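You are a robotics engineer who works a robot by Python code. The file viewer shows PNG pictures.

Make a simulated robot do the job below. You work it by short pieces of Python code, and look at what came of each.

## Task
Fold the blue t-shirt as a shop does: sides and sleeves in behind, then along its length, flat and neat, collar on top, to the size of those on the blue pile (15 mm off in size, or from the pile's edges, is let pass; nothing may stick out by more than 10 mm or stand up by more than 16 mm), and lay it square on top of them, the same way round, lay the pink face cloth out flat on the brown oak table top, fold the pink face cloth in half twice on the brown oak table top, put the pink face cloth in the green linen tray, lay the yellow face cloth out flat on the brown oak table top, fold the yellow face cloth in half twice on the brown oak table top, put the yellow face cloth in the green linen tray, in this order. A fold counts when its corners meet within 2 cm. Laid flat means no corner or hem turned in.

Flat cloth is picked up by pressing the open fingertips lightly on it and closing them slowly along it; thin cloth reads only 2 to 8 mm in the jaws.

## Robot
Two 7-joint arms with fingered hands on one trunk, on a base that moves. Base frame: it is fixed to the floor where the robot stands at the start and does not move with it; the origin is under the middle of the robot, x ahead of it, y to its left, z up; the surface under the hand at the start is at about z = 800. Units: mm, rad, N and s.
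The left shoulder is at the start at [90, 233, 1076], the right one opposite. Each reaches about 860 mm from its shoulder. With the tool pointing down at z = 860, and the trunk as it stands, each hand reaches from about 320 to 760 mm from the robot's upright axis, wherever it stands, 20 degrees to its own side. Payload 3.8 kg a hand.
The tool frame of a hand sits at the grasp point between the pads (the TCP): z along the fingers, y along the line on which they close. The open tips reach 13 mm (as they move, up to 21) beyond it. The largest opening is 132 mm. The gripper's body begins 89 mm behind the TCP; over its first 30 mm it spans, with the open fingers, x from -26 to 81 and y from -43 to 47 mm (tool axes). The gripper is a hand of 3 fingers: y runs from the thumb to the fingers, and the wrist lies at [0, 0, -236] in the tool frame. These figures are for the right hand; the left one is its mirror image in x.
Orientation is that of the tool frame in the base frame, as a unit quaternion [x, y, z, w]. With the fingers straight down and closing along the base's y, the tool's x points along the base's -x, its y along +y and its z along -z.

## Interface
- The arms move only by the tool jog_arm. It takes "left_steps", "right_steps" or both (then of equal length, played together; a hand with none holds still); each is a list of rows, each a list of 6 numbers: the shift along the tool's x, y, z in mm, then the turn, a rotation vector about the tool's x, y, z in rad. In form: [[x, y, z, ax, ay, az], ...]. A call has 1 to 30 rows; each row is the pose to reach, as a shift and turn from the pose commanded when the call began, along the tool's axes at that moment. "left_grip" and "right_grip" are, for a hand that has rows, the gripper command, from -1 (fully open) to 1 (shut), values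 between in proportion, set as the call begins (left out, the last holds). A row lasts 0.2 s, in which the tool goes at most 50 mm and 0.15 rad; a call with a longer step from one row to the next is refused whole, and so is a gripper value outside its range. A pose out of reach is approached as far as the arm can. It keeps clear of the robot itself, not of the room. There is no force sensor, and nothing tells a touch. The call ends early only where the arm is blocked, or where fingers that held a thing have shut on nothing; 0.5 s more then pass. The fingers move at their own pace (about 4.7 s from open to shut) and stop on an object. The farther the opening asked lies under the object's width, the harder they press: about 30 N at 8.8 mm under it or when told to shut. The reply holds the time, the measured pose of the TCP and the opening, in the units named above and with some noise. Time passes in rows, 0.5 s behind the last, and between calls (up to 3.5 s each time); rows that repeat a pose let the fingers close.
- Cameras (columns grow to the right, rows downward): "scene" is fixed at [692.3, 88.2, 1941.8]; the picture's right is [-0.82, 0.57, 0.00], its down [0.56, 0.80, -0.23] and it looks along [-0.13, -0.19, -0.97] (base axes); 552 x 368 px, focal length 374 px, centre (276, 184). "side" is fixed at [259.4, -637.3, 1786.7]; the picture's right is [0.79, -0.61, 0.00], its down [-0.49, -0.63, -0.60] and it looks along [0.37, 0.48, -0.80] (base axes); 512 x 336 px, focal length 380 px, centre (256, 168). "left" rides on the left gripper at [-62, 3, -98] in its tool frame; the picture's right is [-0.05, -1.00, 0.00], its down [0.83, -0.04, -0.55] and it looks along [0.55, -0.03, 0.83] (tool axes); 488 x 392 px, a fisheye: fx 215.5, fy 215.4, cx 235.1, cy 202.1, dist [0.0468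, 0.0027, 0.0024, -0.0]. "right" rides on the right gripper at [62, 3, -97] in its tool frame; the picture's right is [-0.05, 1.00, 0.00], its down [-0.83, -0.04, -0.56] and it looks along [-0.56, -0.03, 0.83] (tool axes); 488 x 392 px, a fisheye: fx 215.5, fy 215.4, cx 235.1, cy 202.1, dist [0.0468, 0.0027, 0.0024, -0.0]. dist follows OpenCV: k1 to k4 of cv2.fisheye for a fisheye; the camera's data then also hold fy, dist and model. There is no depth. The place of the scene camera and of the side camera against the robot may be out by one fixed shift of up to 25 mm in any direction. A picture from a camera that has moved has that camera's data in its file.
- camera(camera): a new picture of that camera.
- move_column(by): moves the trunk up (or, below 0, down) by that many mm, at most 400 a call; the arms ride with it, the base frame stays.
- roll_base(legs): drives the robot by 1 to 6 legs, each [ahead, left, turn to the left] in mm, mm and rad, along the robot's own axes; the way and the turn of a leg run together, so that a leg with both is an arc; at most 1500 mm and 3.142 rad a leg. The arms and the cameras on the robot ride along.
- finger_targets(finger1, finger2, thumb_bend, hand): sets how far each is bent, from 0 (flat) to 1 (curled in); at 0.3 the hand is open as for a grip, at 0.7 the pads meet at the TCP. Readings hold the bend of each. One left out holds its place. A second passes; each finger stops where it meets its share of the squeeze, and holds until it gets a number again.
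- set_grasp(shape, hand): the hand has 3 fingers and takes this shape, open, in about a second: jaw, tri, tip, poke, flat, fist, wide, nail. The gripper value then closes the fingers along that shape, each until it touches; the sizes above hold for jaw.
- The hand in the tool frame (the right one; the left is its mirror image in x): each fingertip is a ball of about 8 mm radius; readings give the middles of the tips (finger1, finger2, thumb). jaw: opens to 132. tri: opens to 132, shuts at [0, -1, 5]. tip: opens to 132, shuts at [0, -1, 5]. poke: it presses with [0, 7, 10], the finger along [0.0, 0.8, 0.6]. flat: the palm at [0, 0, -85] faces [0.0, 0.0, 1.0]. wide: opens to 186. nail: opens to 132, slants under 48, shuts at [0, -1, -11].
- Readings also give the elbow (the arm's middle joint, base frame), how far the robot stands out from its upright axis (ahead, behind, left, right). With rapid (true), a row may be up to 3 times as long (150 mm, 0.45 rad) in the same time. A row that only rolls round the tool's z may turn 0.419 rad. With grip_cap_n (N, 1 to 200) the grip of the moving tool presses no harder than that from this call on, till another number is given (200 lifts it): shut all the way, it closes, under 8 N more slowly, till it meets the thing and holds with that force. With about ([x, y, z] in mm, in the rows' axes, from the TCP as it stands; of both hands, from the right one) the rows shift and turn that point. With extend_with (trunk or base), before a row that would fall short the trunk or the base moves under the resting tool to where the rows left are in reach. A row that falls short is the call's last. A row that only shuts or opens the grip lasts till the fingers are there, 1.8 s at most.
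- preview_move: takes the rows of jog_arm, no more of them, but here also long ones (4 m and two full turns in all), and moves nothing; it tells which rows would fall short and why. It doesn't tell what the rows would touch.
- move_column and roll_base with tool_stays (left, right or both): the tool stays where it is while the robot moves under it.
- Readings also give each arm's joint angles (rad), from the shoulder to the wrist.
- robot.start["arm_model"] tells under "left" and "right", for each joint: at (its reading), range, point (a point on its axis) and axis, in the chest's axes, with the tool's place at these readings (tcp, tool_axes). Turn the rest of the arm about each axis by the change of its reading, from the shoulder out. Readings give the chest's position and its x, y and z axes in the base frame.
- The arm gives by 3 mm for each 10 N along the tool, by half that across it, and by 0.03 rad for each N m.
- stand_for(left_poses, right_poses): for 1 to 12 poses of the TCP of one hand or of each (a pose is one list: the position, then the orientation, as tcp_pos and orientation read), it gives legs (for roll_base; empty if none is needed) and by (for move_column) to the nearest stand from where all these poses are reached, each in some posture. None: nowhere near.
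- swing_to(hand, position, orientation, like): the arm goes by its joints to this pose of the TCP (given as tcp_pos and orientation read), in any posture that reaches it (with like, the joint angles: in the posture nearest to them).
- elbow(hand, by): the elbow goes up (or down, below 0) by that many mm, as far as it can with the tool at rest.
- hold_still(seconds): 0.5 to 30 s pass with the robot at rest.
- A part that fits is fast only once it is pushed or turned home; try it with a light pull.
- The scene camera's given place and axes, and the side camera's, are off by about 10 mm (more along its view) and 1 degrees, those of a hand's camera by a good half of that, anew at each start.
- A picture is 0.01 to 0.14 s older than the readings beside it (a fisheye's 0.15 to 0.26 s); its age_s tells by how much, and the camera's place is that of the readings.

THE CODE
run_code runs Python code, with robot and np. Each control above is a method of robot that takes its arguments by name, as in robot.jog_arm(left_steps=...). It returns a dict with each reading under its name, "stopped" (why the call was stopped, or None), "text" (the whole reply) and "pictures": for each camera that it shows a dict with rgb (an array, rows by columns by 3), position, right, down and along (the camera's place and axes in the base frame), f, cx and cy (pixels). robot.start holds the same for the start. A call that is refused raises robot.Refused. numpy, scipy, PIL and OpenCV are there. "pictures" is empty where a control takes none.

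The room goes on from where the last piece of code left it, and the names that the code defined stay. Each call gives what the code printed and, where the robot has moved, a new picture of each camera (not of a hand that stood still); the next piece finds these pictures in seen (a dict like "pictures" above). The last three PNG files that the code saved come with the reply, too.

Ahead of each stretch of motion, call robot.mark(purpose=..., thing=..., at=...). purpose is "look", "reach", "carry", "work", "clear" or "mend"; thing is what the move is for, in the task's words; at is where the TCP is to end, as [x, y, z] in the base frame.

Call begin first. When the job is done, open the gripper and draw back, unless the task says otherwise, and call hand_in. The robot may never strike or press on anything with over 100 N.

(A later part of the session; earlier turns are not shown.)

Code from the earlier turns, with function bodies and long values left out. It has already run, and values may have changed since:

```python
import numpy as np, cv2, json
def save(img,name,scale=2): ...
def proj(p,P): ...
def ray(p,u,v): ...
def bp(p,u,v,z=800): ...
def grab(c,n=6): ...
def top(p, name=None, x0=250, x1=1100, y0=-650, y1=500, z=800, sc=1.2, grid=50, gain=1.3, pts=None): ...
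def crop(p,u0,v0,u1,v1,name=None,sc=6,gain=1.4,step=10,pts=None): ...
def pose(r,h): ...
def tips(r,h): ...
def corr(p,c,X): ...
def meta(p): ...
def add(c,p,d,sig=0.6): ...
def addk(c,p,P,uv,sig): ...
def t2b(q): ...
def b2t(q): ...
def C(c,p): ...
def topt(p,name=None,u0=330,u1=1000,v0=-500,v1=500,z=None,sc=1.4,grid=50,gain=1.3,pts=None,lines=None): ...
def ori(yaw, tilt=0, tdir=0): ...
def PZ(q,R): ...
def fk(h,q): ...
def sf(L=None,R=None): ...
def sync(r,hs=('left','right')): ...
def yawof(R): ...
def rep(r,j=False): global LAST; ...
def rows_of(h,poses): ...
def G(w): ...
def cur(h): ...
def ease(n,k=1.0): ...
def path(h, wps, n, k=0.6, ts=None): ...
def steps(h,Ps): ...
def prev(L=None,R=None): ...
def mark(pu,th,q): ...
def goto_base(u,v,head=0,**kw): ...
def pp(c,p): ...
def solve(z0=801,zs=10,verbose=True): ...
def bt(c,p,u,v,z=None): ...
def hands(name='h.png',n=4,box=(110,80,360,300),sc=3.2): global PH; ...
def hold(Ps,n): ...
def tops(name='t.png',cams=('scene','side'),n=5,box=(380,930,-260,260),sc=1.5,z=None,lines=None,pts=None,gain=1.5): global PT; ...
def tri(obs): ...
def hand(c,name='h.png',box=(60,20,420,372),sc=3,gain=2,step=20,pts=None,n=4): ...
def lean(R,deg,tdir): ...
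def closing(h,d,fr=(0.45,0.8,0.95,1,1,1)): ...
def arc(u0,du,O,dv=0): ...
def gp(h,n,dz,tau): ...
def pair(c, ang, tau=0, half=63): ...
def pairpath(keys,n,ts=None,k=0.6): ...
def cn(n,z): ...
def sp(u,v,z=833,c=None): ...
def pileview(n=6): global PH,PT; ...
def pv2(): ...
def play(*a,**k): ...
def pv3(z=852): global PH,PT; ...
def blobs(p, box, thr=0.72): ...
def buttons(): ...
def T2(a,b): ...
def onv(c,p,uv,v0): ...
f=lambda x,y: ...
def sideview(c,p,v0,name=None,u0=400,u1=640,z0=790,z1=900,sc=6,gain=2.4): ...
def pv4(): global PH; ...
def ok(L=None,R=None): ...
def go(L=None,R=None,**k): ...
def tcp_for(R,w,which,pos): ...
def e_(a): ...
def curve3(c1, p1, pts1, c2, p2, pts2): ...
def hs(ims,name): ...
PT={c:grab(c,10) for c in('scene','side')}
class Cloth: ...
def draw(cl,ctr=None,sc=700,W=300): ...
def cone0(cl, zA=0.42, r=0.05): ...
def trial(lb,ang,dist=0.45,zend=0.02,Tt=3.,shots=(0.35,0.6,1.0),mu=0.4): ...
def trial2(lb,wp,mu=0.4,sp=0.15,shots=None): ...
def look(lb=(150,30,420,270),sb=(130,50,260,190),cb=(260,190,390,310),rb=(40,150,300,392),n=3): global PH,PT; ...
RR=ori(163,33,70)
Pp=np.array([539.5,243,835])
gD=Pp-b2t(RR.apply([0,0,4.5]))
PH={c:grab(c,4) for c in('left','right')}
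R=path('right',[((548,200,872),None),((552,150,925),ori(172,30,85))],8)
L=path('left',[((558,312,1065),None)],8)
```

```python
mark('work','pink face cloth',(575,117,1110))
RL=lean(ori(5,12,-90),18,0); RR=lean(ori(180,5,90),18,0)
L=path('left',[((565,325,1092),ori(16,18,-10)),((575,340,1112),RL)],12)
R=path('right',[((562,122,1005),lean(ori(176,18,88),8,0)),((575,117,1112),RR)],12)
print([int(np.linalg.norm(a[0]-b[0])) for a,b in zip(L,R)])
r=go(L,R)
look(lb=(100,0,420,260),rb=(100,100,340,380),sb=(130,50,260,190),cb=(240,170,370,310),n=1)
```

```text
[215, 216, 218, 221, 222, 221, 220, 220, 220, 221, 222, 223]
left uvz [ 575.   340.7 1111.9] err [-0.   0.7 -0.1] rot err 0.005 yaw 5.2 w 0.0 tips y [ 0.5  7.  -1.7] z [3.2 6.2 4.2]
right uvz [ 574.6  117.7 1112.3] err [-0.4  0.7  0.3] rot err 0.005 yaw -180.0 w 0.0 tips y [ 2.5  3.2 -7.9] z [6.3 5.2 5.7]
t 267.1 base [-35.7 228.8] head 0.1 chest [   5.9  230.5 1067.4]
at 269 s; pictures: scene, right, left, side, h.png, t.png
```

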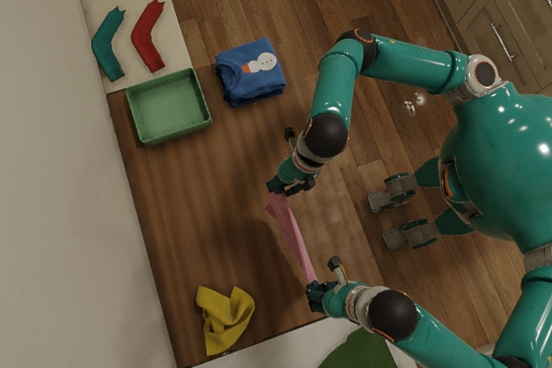

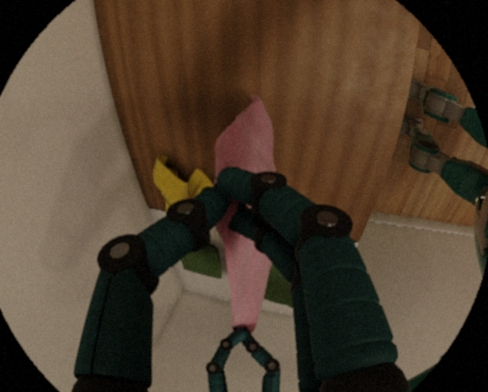

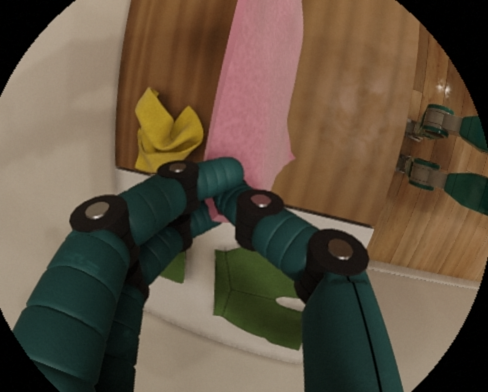

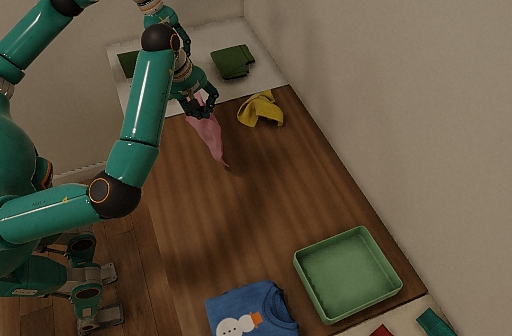

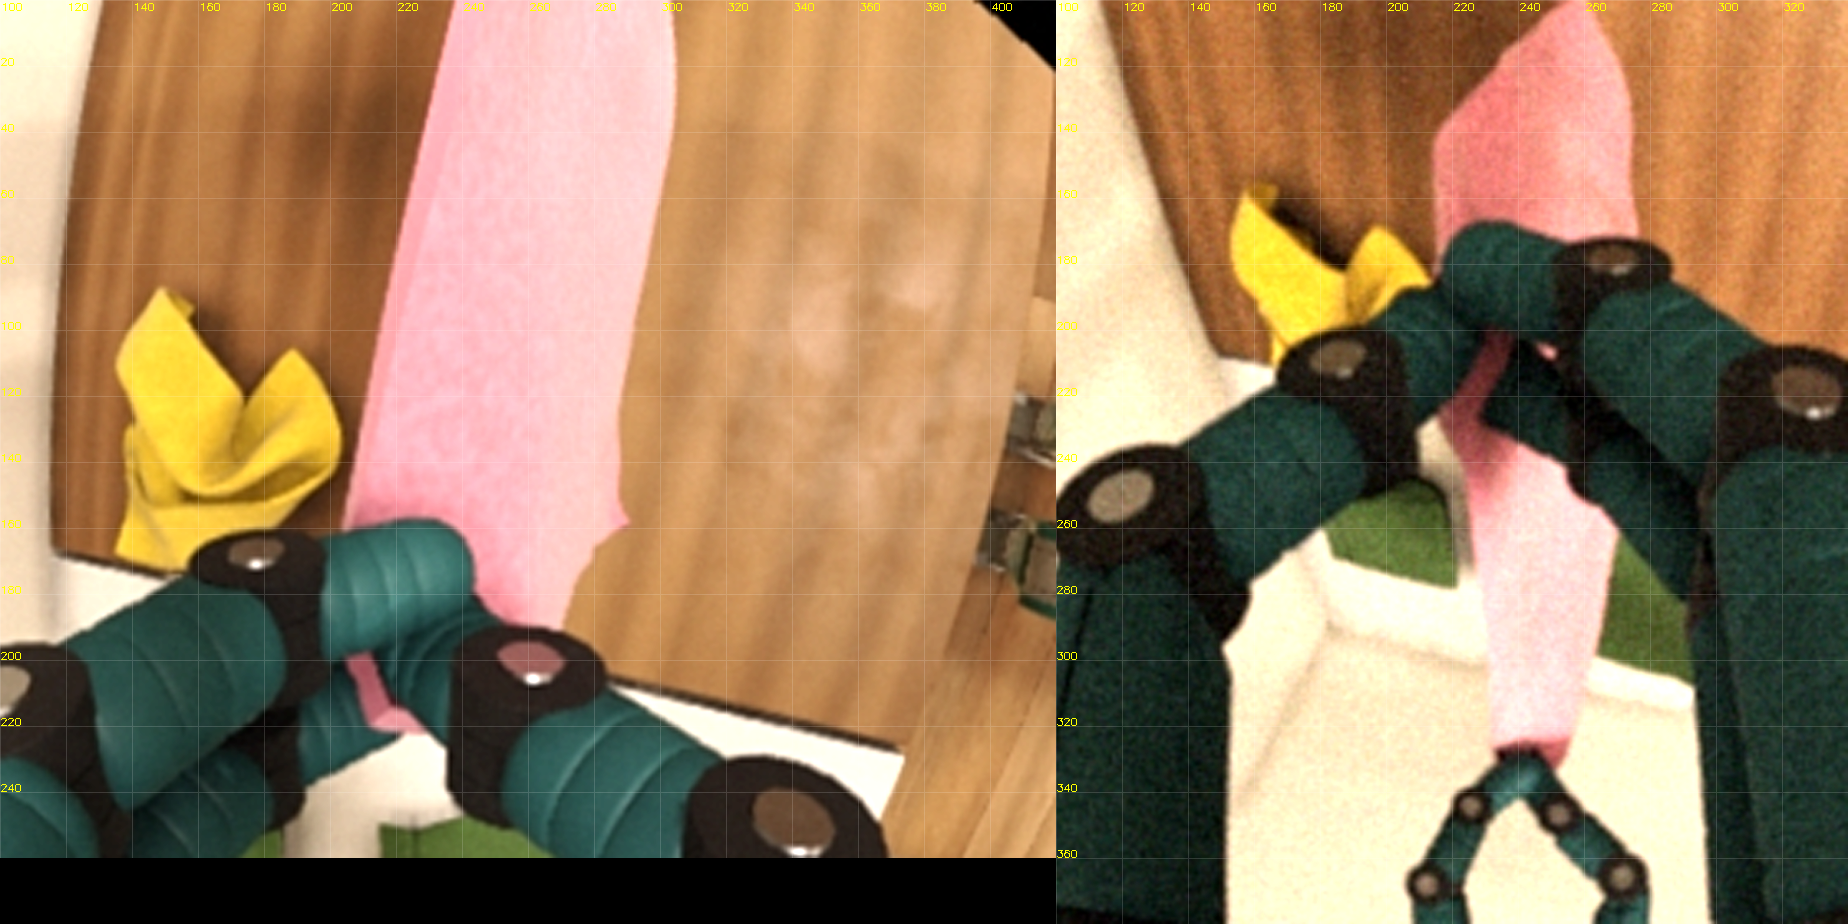

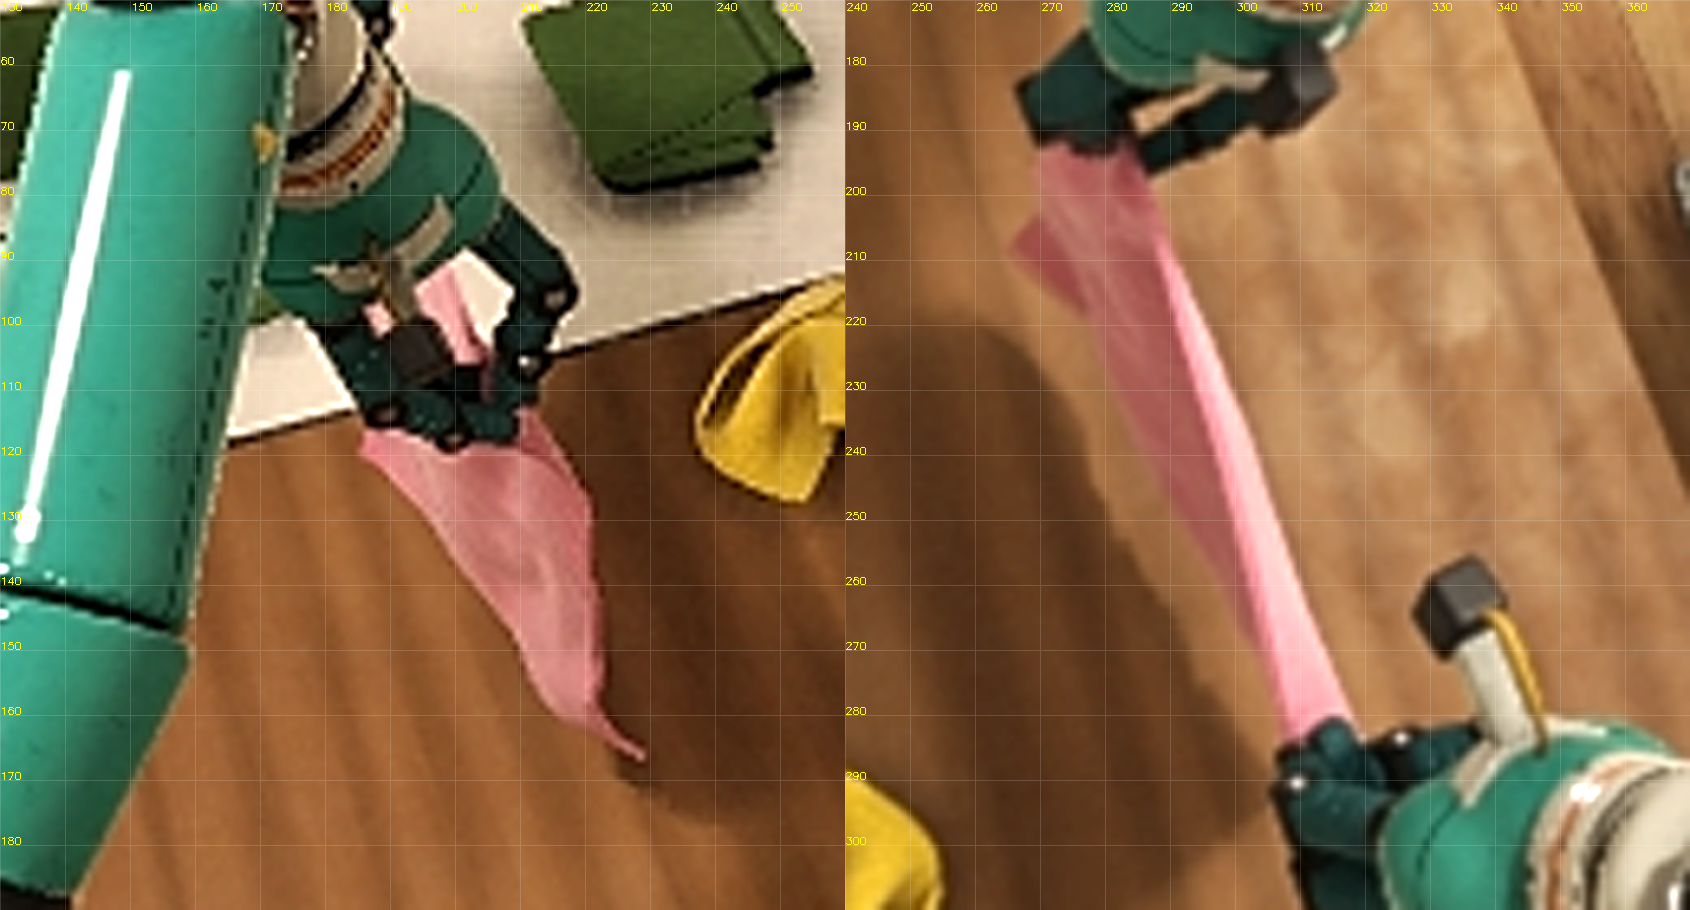

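```python
look(lb=(100,0,420,260),rb=(100,60,340,380),sb=(160,80,260,190),cb=(240,170,370,310),n=2)
print(b2t(tri([('side',PT['side'],(229,167)),('scene',PT['scene'],(263.5,208))])), b2t(tri([('side',PT['side'],(185.5,120)),('left',PH['left'],(291,157))])))
```

```text
[617.9 105.7 871.4] [547.6 347.2 865.1]
at 269 s; pictures: h.png, t.png
```

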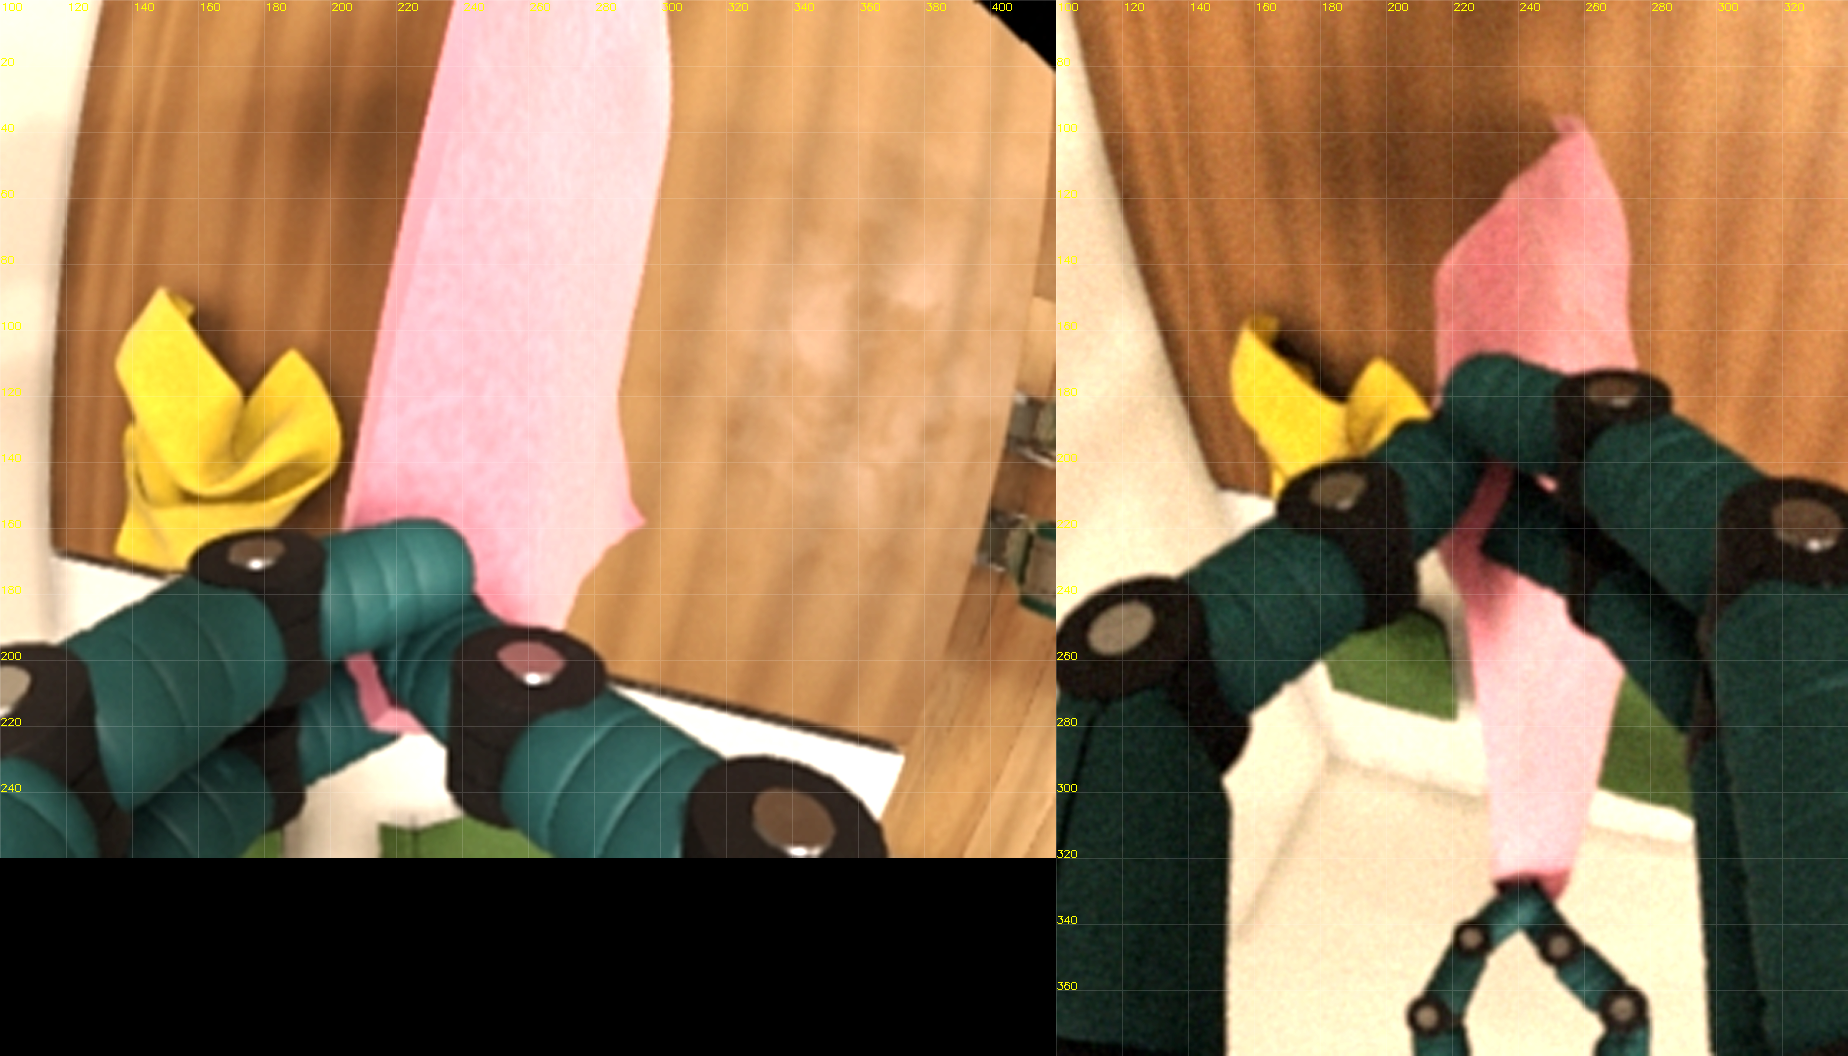

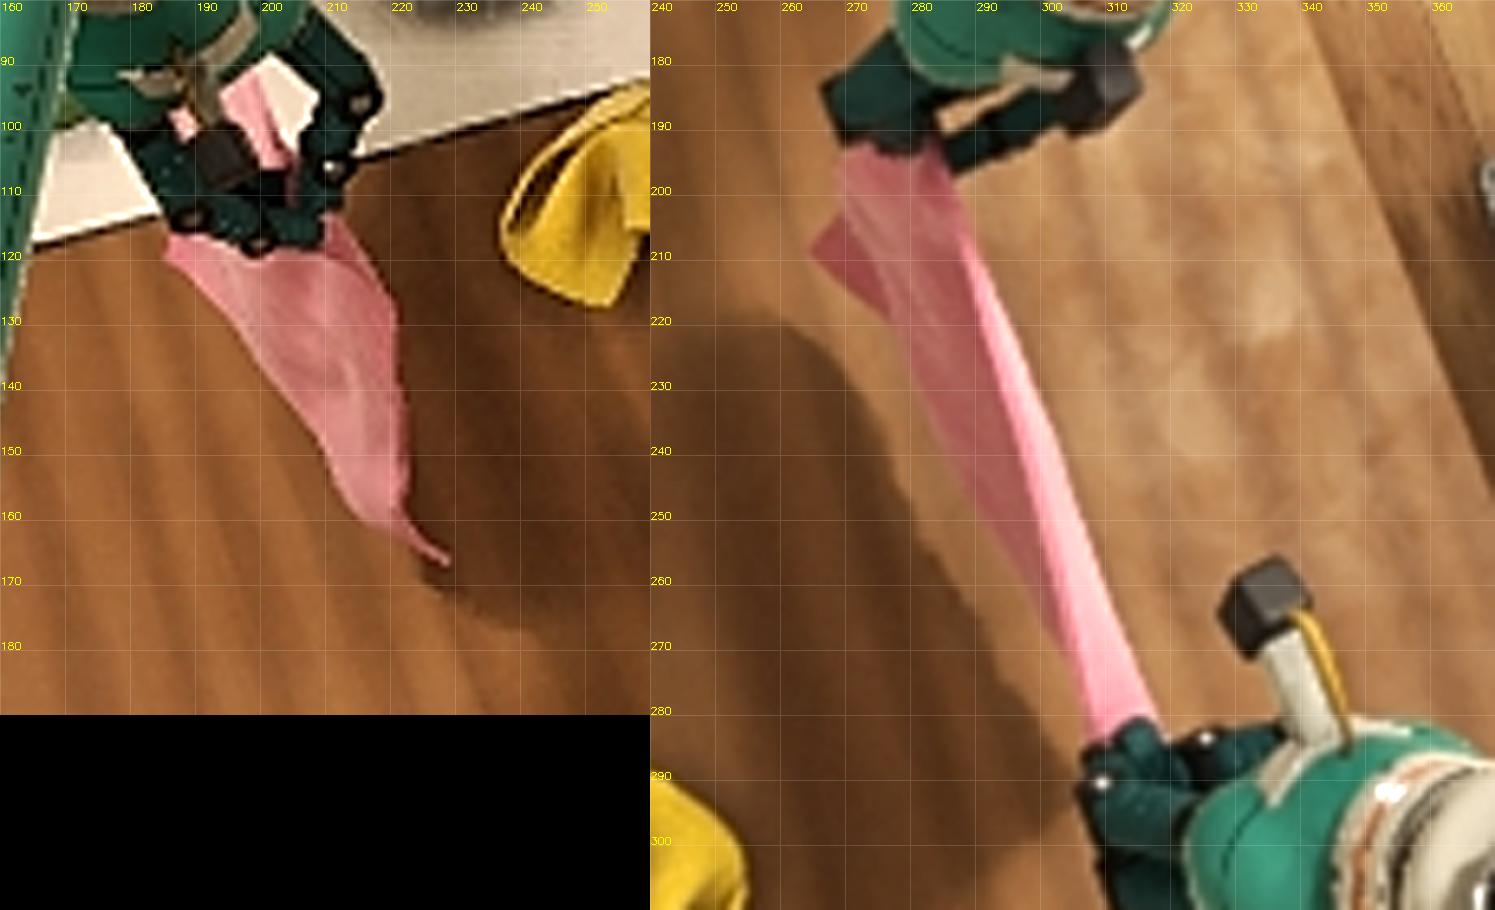

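```python
mark('carry','pink face cloth',(490,55,822))
r=goto_base(100,55)
vc=55; hw=113
def OL_(t): return lean(ori(3,8,-90),t,0)
def OR_(t): return lean(ori(180,3,90),t,0)
K=[(800,1100,28),(848,1068,34),(790,1045,30),(715,1012,26),(635,950,22),(560,875,18),(515,838,15),(492,826,14)]
ts=[0,3,6,8.5,11,14,17,19,21]
L=path('left',[((u,vc+hw,z),OL_(t)) for u,z,t in K],26,ts=ts,k=0.3); R=path('right',[((u,vc-hw,z),OR_(t)) for u,z,t in K],26,ts=ts,k=0.3)
print(steps('left',L),steps('right',R),ok(L,R))
```

```text
left uvz [ 710.4  164.3 1112.8] err [0. 0. 0.] rot err 0.000 yaw 4.8 w 0.0 tips y [ 0.5  7.  -1.7] z [3.2 6.2 4.2]
   q [2.33, 1.01, -1.17, 1.34, -1.39, 1.63, -2.17] elbow [ 460.7  415.  1204.8]
right uvz [ 708.3  -59.3 1112.3] err [0. 0. 0.] rot err 0.000 yaw 179.6 w 0.0 tips y [ 2.5  3.2 -7.9] z [6.3 5.2 5.7]
   q [2.26, 0.92, -1.01, 1.31, 1.57, -1.82, -2.23] elbow [ 471.8 -280.4 1189. ]
t 271.4 base [97.5 58.4] head -0.4 chest [ 140.4   60.  1067.7]
(np.float64(35.65030330528399), 0.04247484839162539) (np.float64(35.65030330528399), 0.03914832002231964) True
at 272 s; pictures: scene, right, left, side
```

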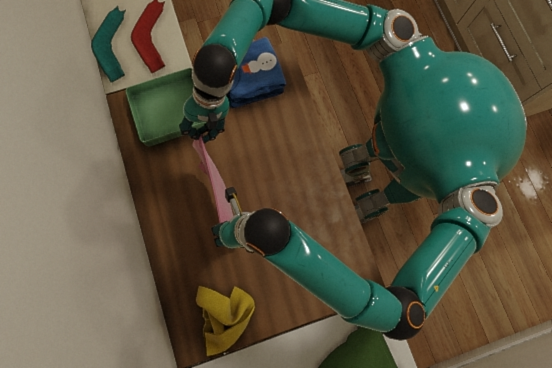

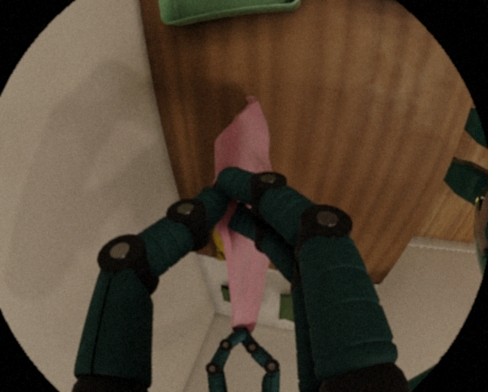

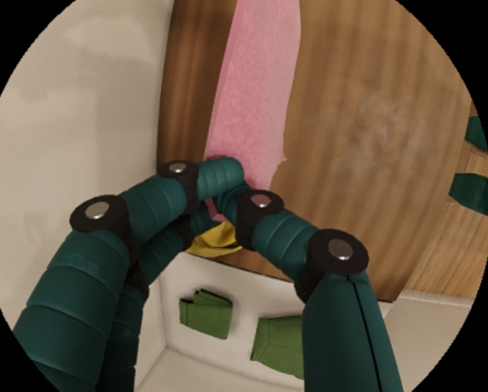

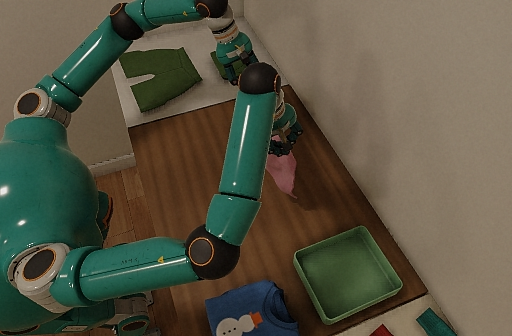

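```python
mark('work','pink face cloth',(492,55,826))
r=play(L,R)
BOX=(420,800,-130,240)
def look2(box=None,z=805,sc=2.3,lb=(60,0,420,330),rb=(60,30,420,360),n=4):
    global PH,PT
    box=box or BOX
    PH={c:grab(c,n) for c in('left','right')}; PT={c:grab(c,n+2) for c in('scene','side')}
    hs([crop(PH['left'],*lb,None,sc=2.5,gain=1.7,step=0),crop(PH['right'],*rb,None,sc=2.5,gain=2.1,step=0)],'h.png')
    hs([topt(C(c,PT[c]),None,*box,z=z,sc=sc,grid=20,gain=1.6) for c in('scene','side')],'t.png')
look2()
```

```text
left uvz [492.8 167.7 825.7] err [ 0.8 -0.3 -0.3] rot err 0.005 yaw 3.0 w 0.0 tips y [ 0.5  7.  -1.7] z [3.2 6.2 4.2]
right uvz [492.9 -58.4 825.9] err [ 0.9 -0.4 -0.1] rot err 0.004 yaw 179.9 w 0.0 tips y [ 2.5  3.2 -7.1] z [6.3 5.2 5.5]
t 278.6 base [98. 58.] head -0.4 chest [ 141.5   59.2 1068.2]
at 279 s; pictures: scene, right, left, side, h.png, t.png
```

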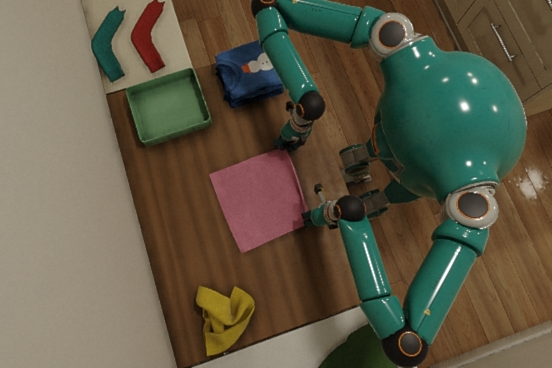

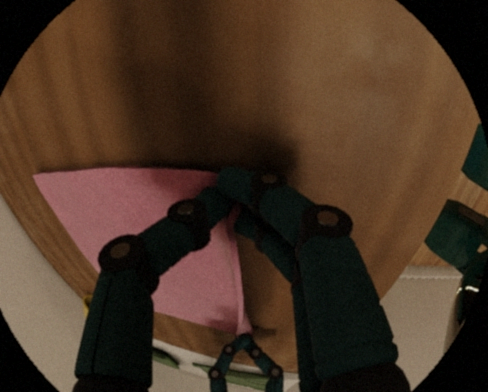

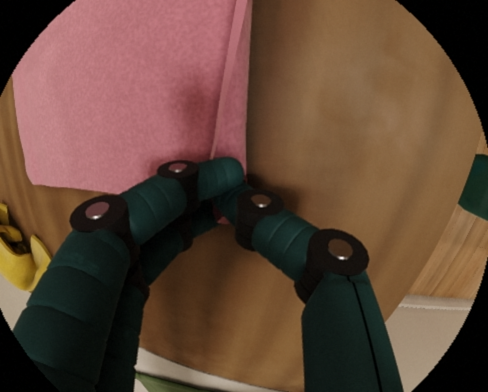

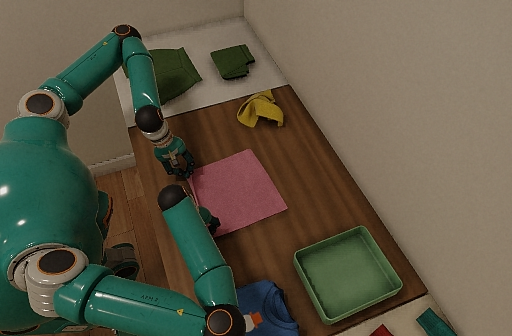

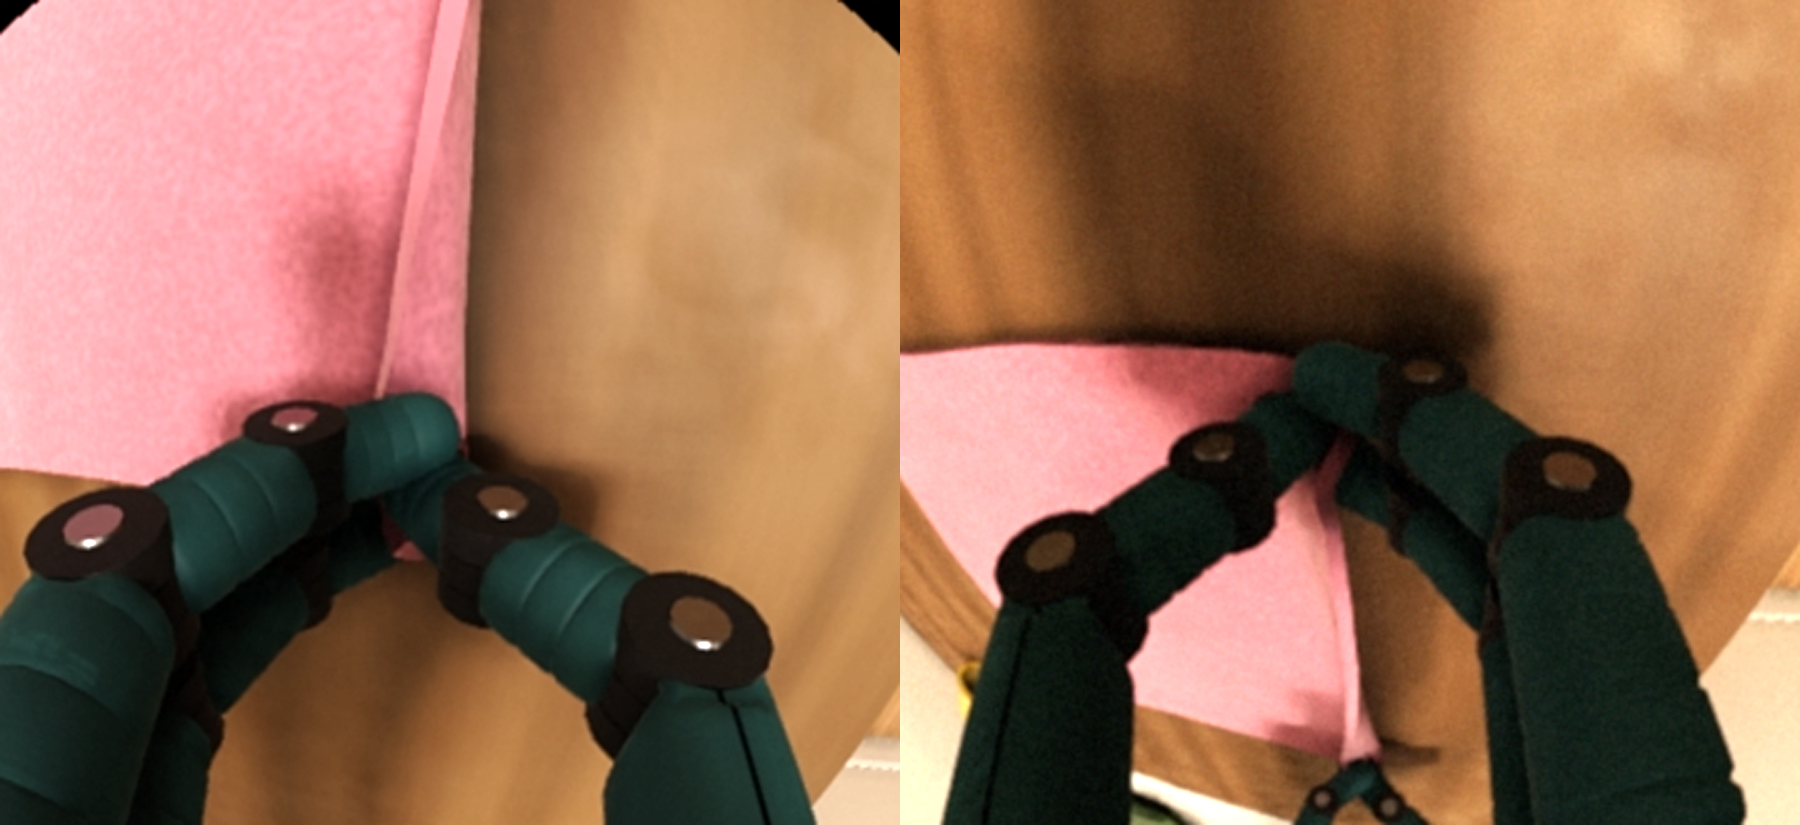

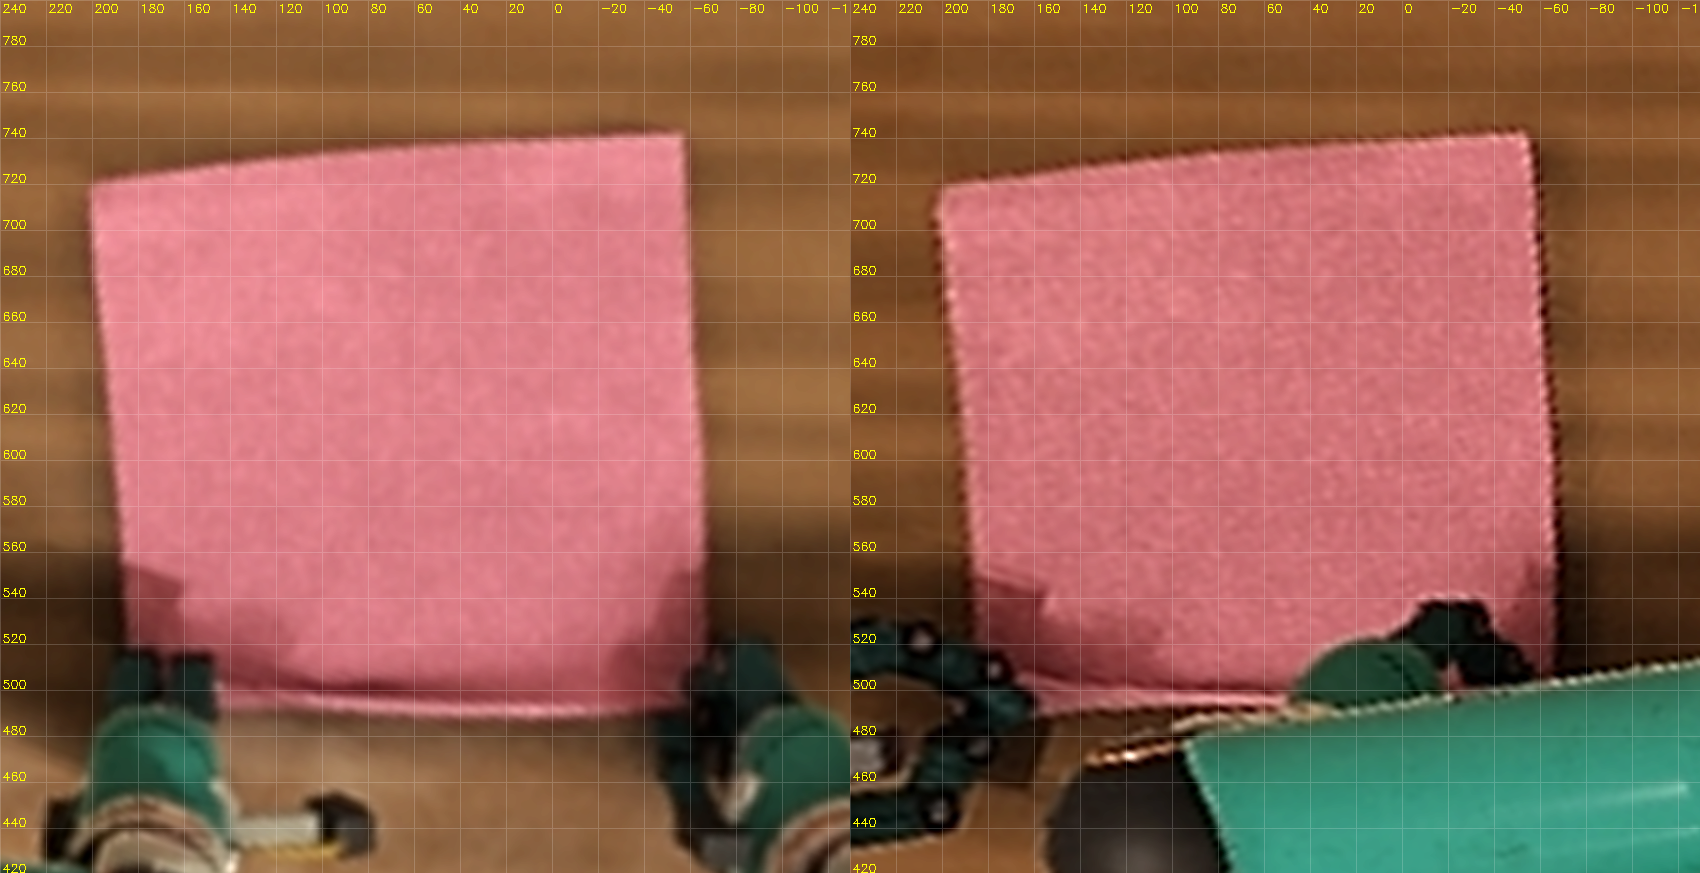

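```python
mark('clear','pink face cloth',(470,55,858))
L=path('left',[((484,168,822),OL_(8)),((468,168,824),OL_(5)),((466,168,840),ori(3)),((472,168,860),ori(3))],10,ts=[0,2,5,7.5,10],k=0.3)
R=path('right',[((484,-58,822),OR_(8)),((468,-58,824),OR_(5)),((466,-57,840),ori(181)),((472,-55,860),ori(183))],10,ts=[0,2,5,7.5,10],k=0.3)
r=go(L,R,wl=36,wr=36)
look2()
```

```text
left uvz [472.9 167.2 860.1] err [ 0.9 -0.8  0.1] rot err 0.004 yaw 2.9 w 36.7 tips y [ 26.3  25.9 -26.9] z [4.7 5.  4.3]
right uvz [473.3 -55.8 859.6] err [ 1.3 -0.8 -0.4] rot err 0.003 yaw -176.9 w 35.7 tips y [ 26.1  26.1 -26. ] z [4.7 4.5 4.9]
t 281.0 base [97.9 57.9] head -0.4 chest [ 141.8   59.1 1067.3]
at 281 s; pictures: scene, right, left, side, h.png, t.png
```

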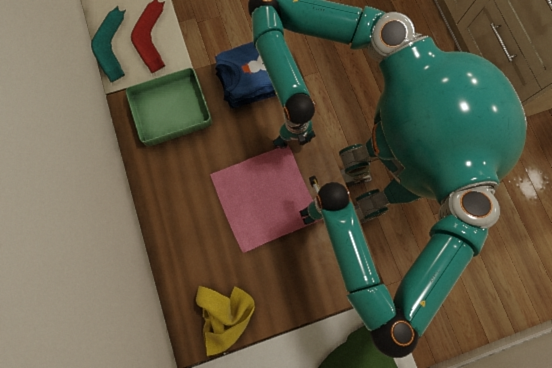

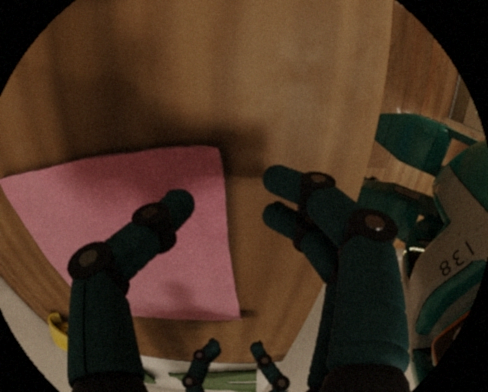

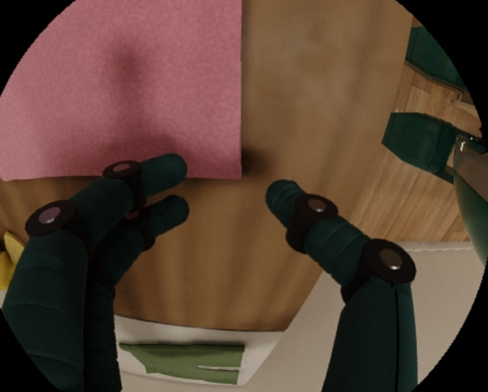

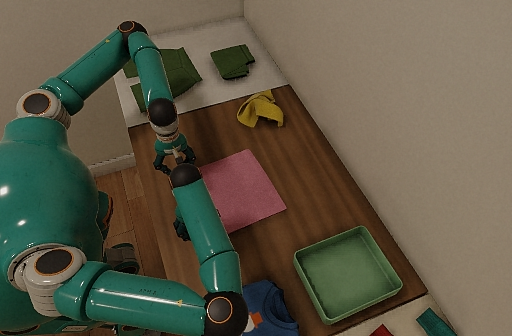

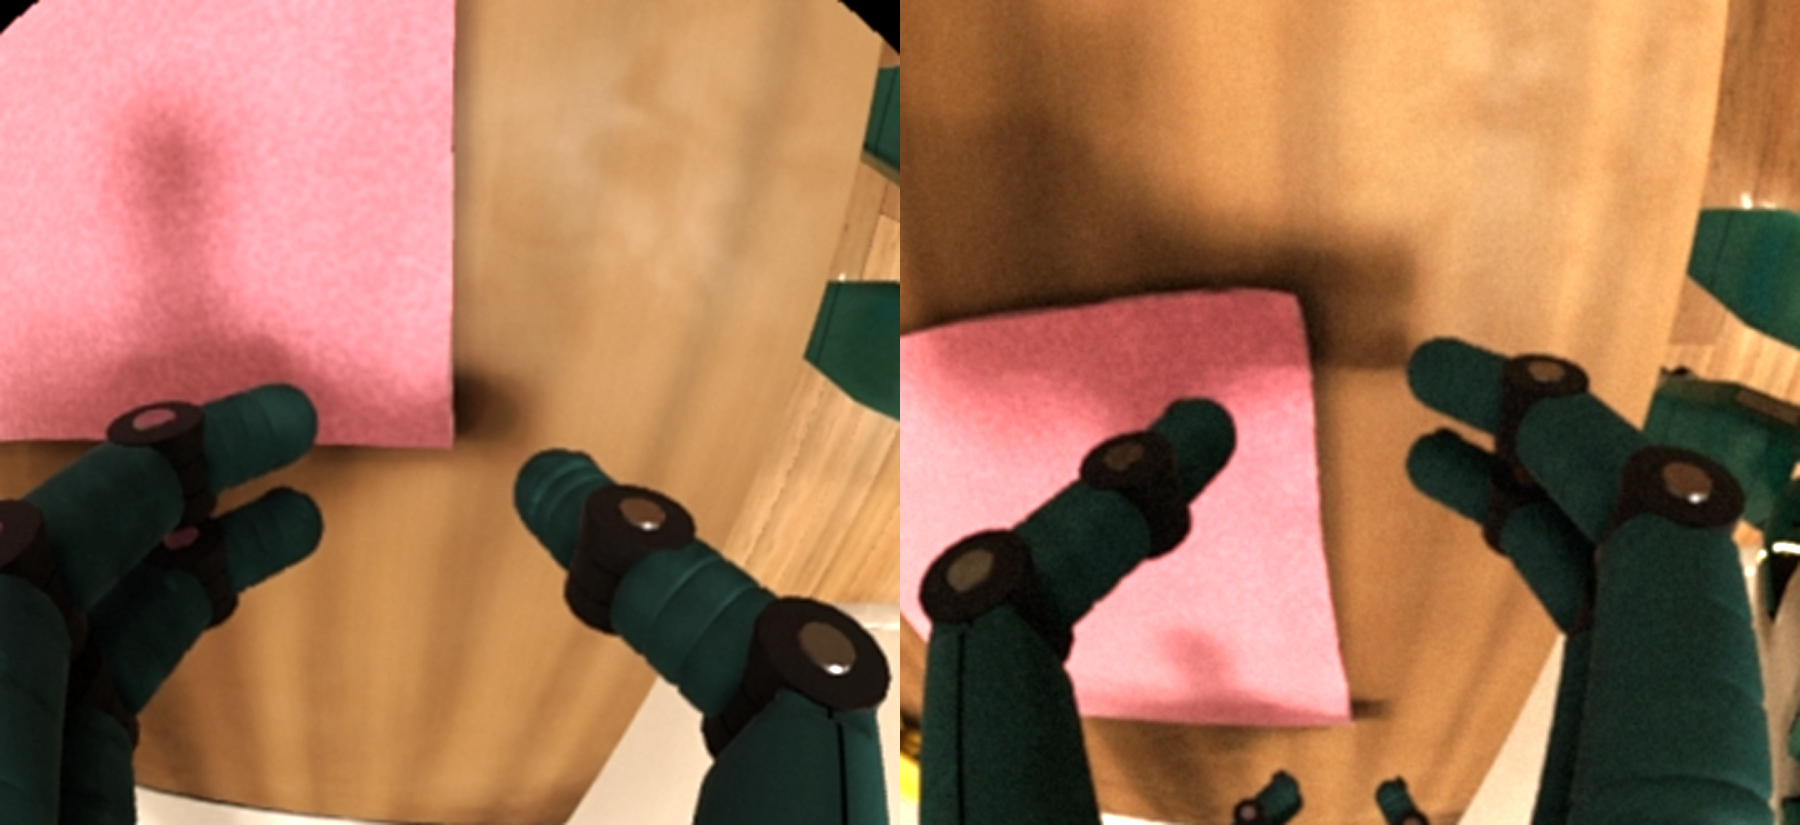

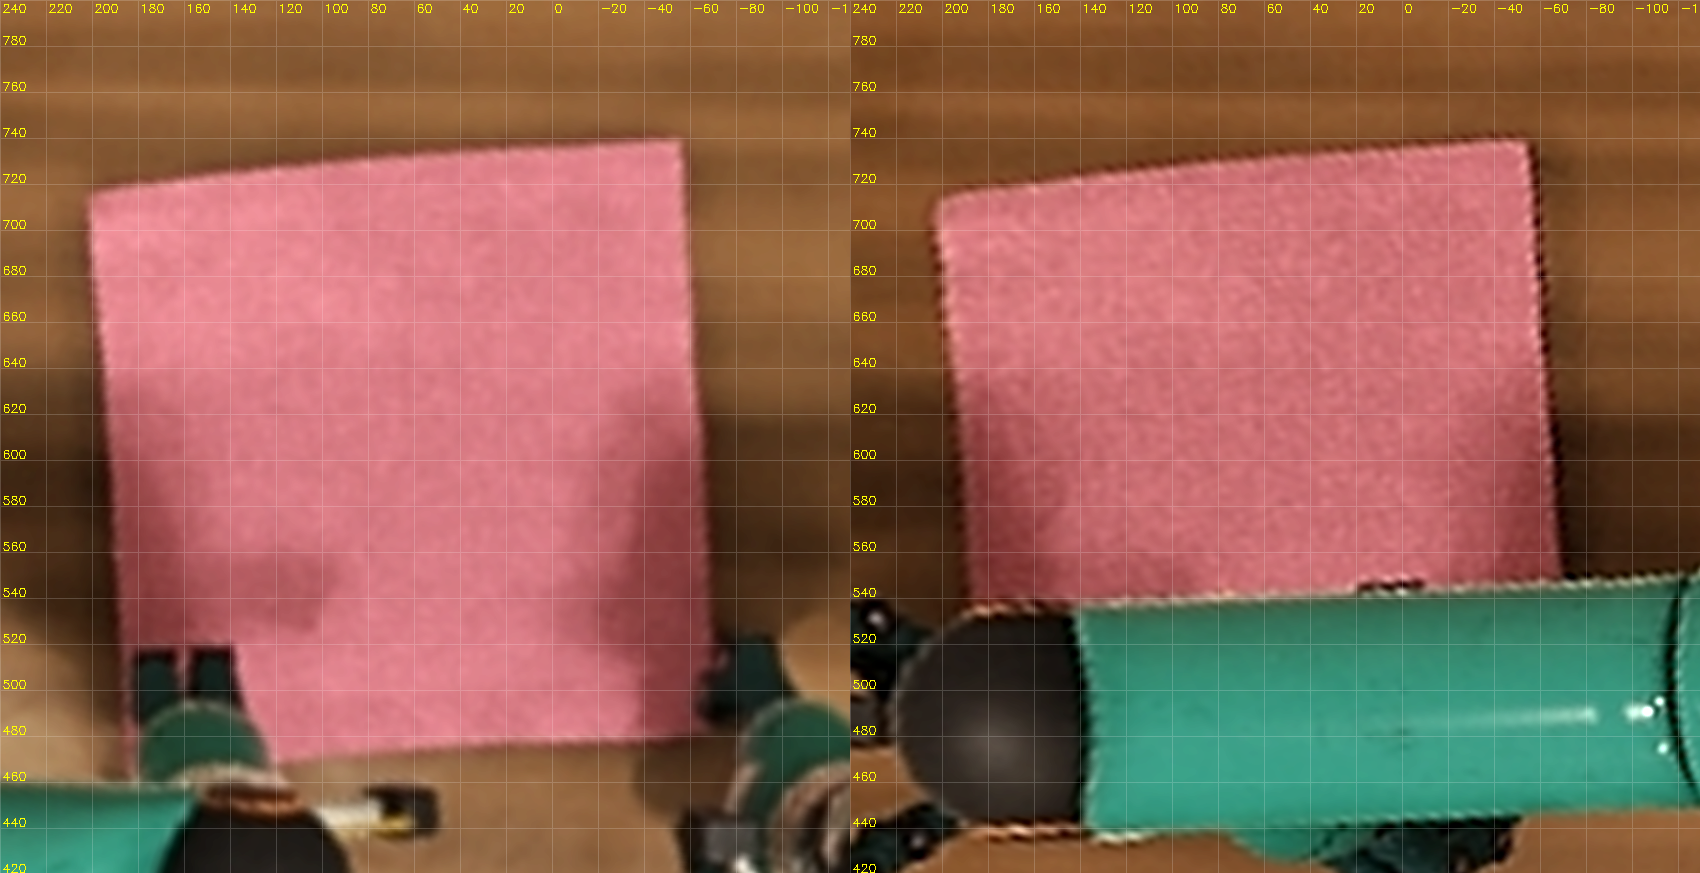

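```python
r=robot.hold_still(seconds=1.5)
A_=np.array(bt('left',PH['left'],241.3,178.8,803)); D_=np.array(bt('right',PH['right'],219.5,148,803)); print(A_,D_, bt('right',PH['right'],240.5,318.5,803))
B_=np.array([717,201,803.]); C_=np.array([740,-57,803.])
ea=e_(4.2); eb=e_(94.2)
gL=A_+ea*(4+27)-eb*21; gL[2]=814.2; gR=D_+ea*(4+27)+eb*21; gR[2]=813.0; print(gL,gR)
mark('reach','pink face cloth near corners',gL)
RL=lean(ori(4.2),-1,4); RR=lean(ori(184.2),1,4)
L=path('left',[(gL+[-2,0,18],RL),(gL,RL)],7); R=path('right',[(gR+[-2,0,18],RR),(gR,RR)],7)
r=go(L,R,wl=38,wr=38)
hands(box=(110,80,360,300),sc=3.4)
```

```text
[460.4 185.6 803. ] [480.3 -67.2 803. ] [461.4 192.2 803. ]
[492.9 166.9 814.2] [509.7 -44.  813. ]
left uvz [494.3 165.8 815.6] err [ 1.4 -1.1  1.4] rot err 0.007 yaw 4.0 w 38.4 tips y [ 26.3  25.9 -27.4] z [4.7 5.  4. ]
right uvz [510.1 -44.4 814.2] err [ 0.4 -0.4  1.2] rot err 0.005 yaw -176.0 w 37.8 tips y [ 27.2  27.3 -28.7] z [5.6 4.7 3.5]
t 284.4 base [97.9 57.9] head -0.4 chest [ 141.3   59.1 1067.5]
at 284 s; pictures: scene, right, left, side, h.png
```

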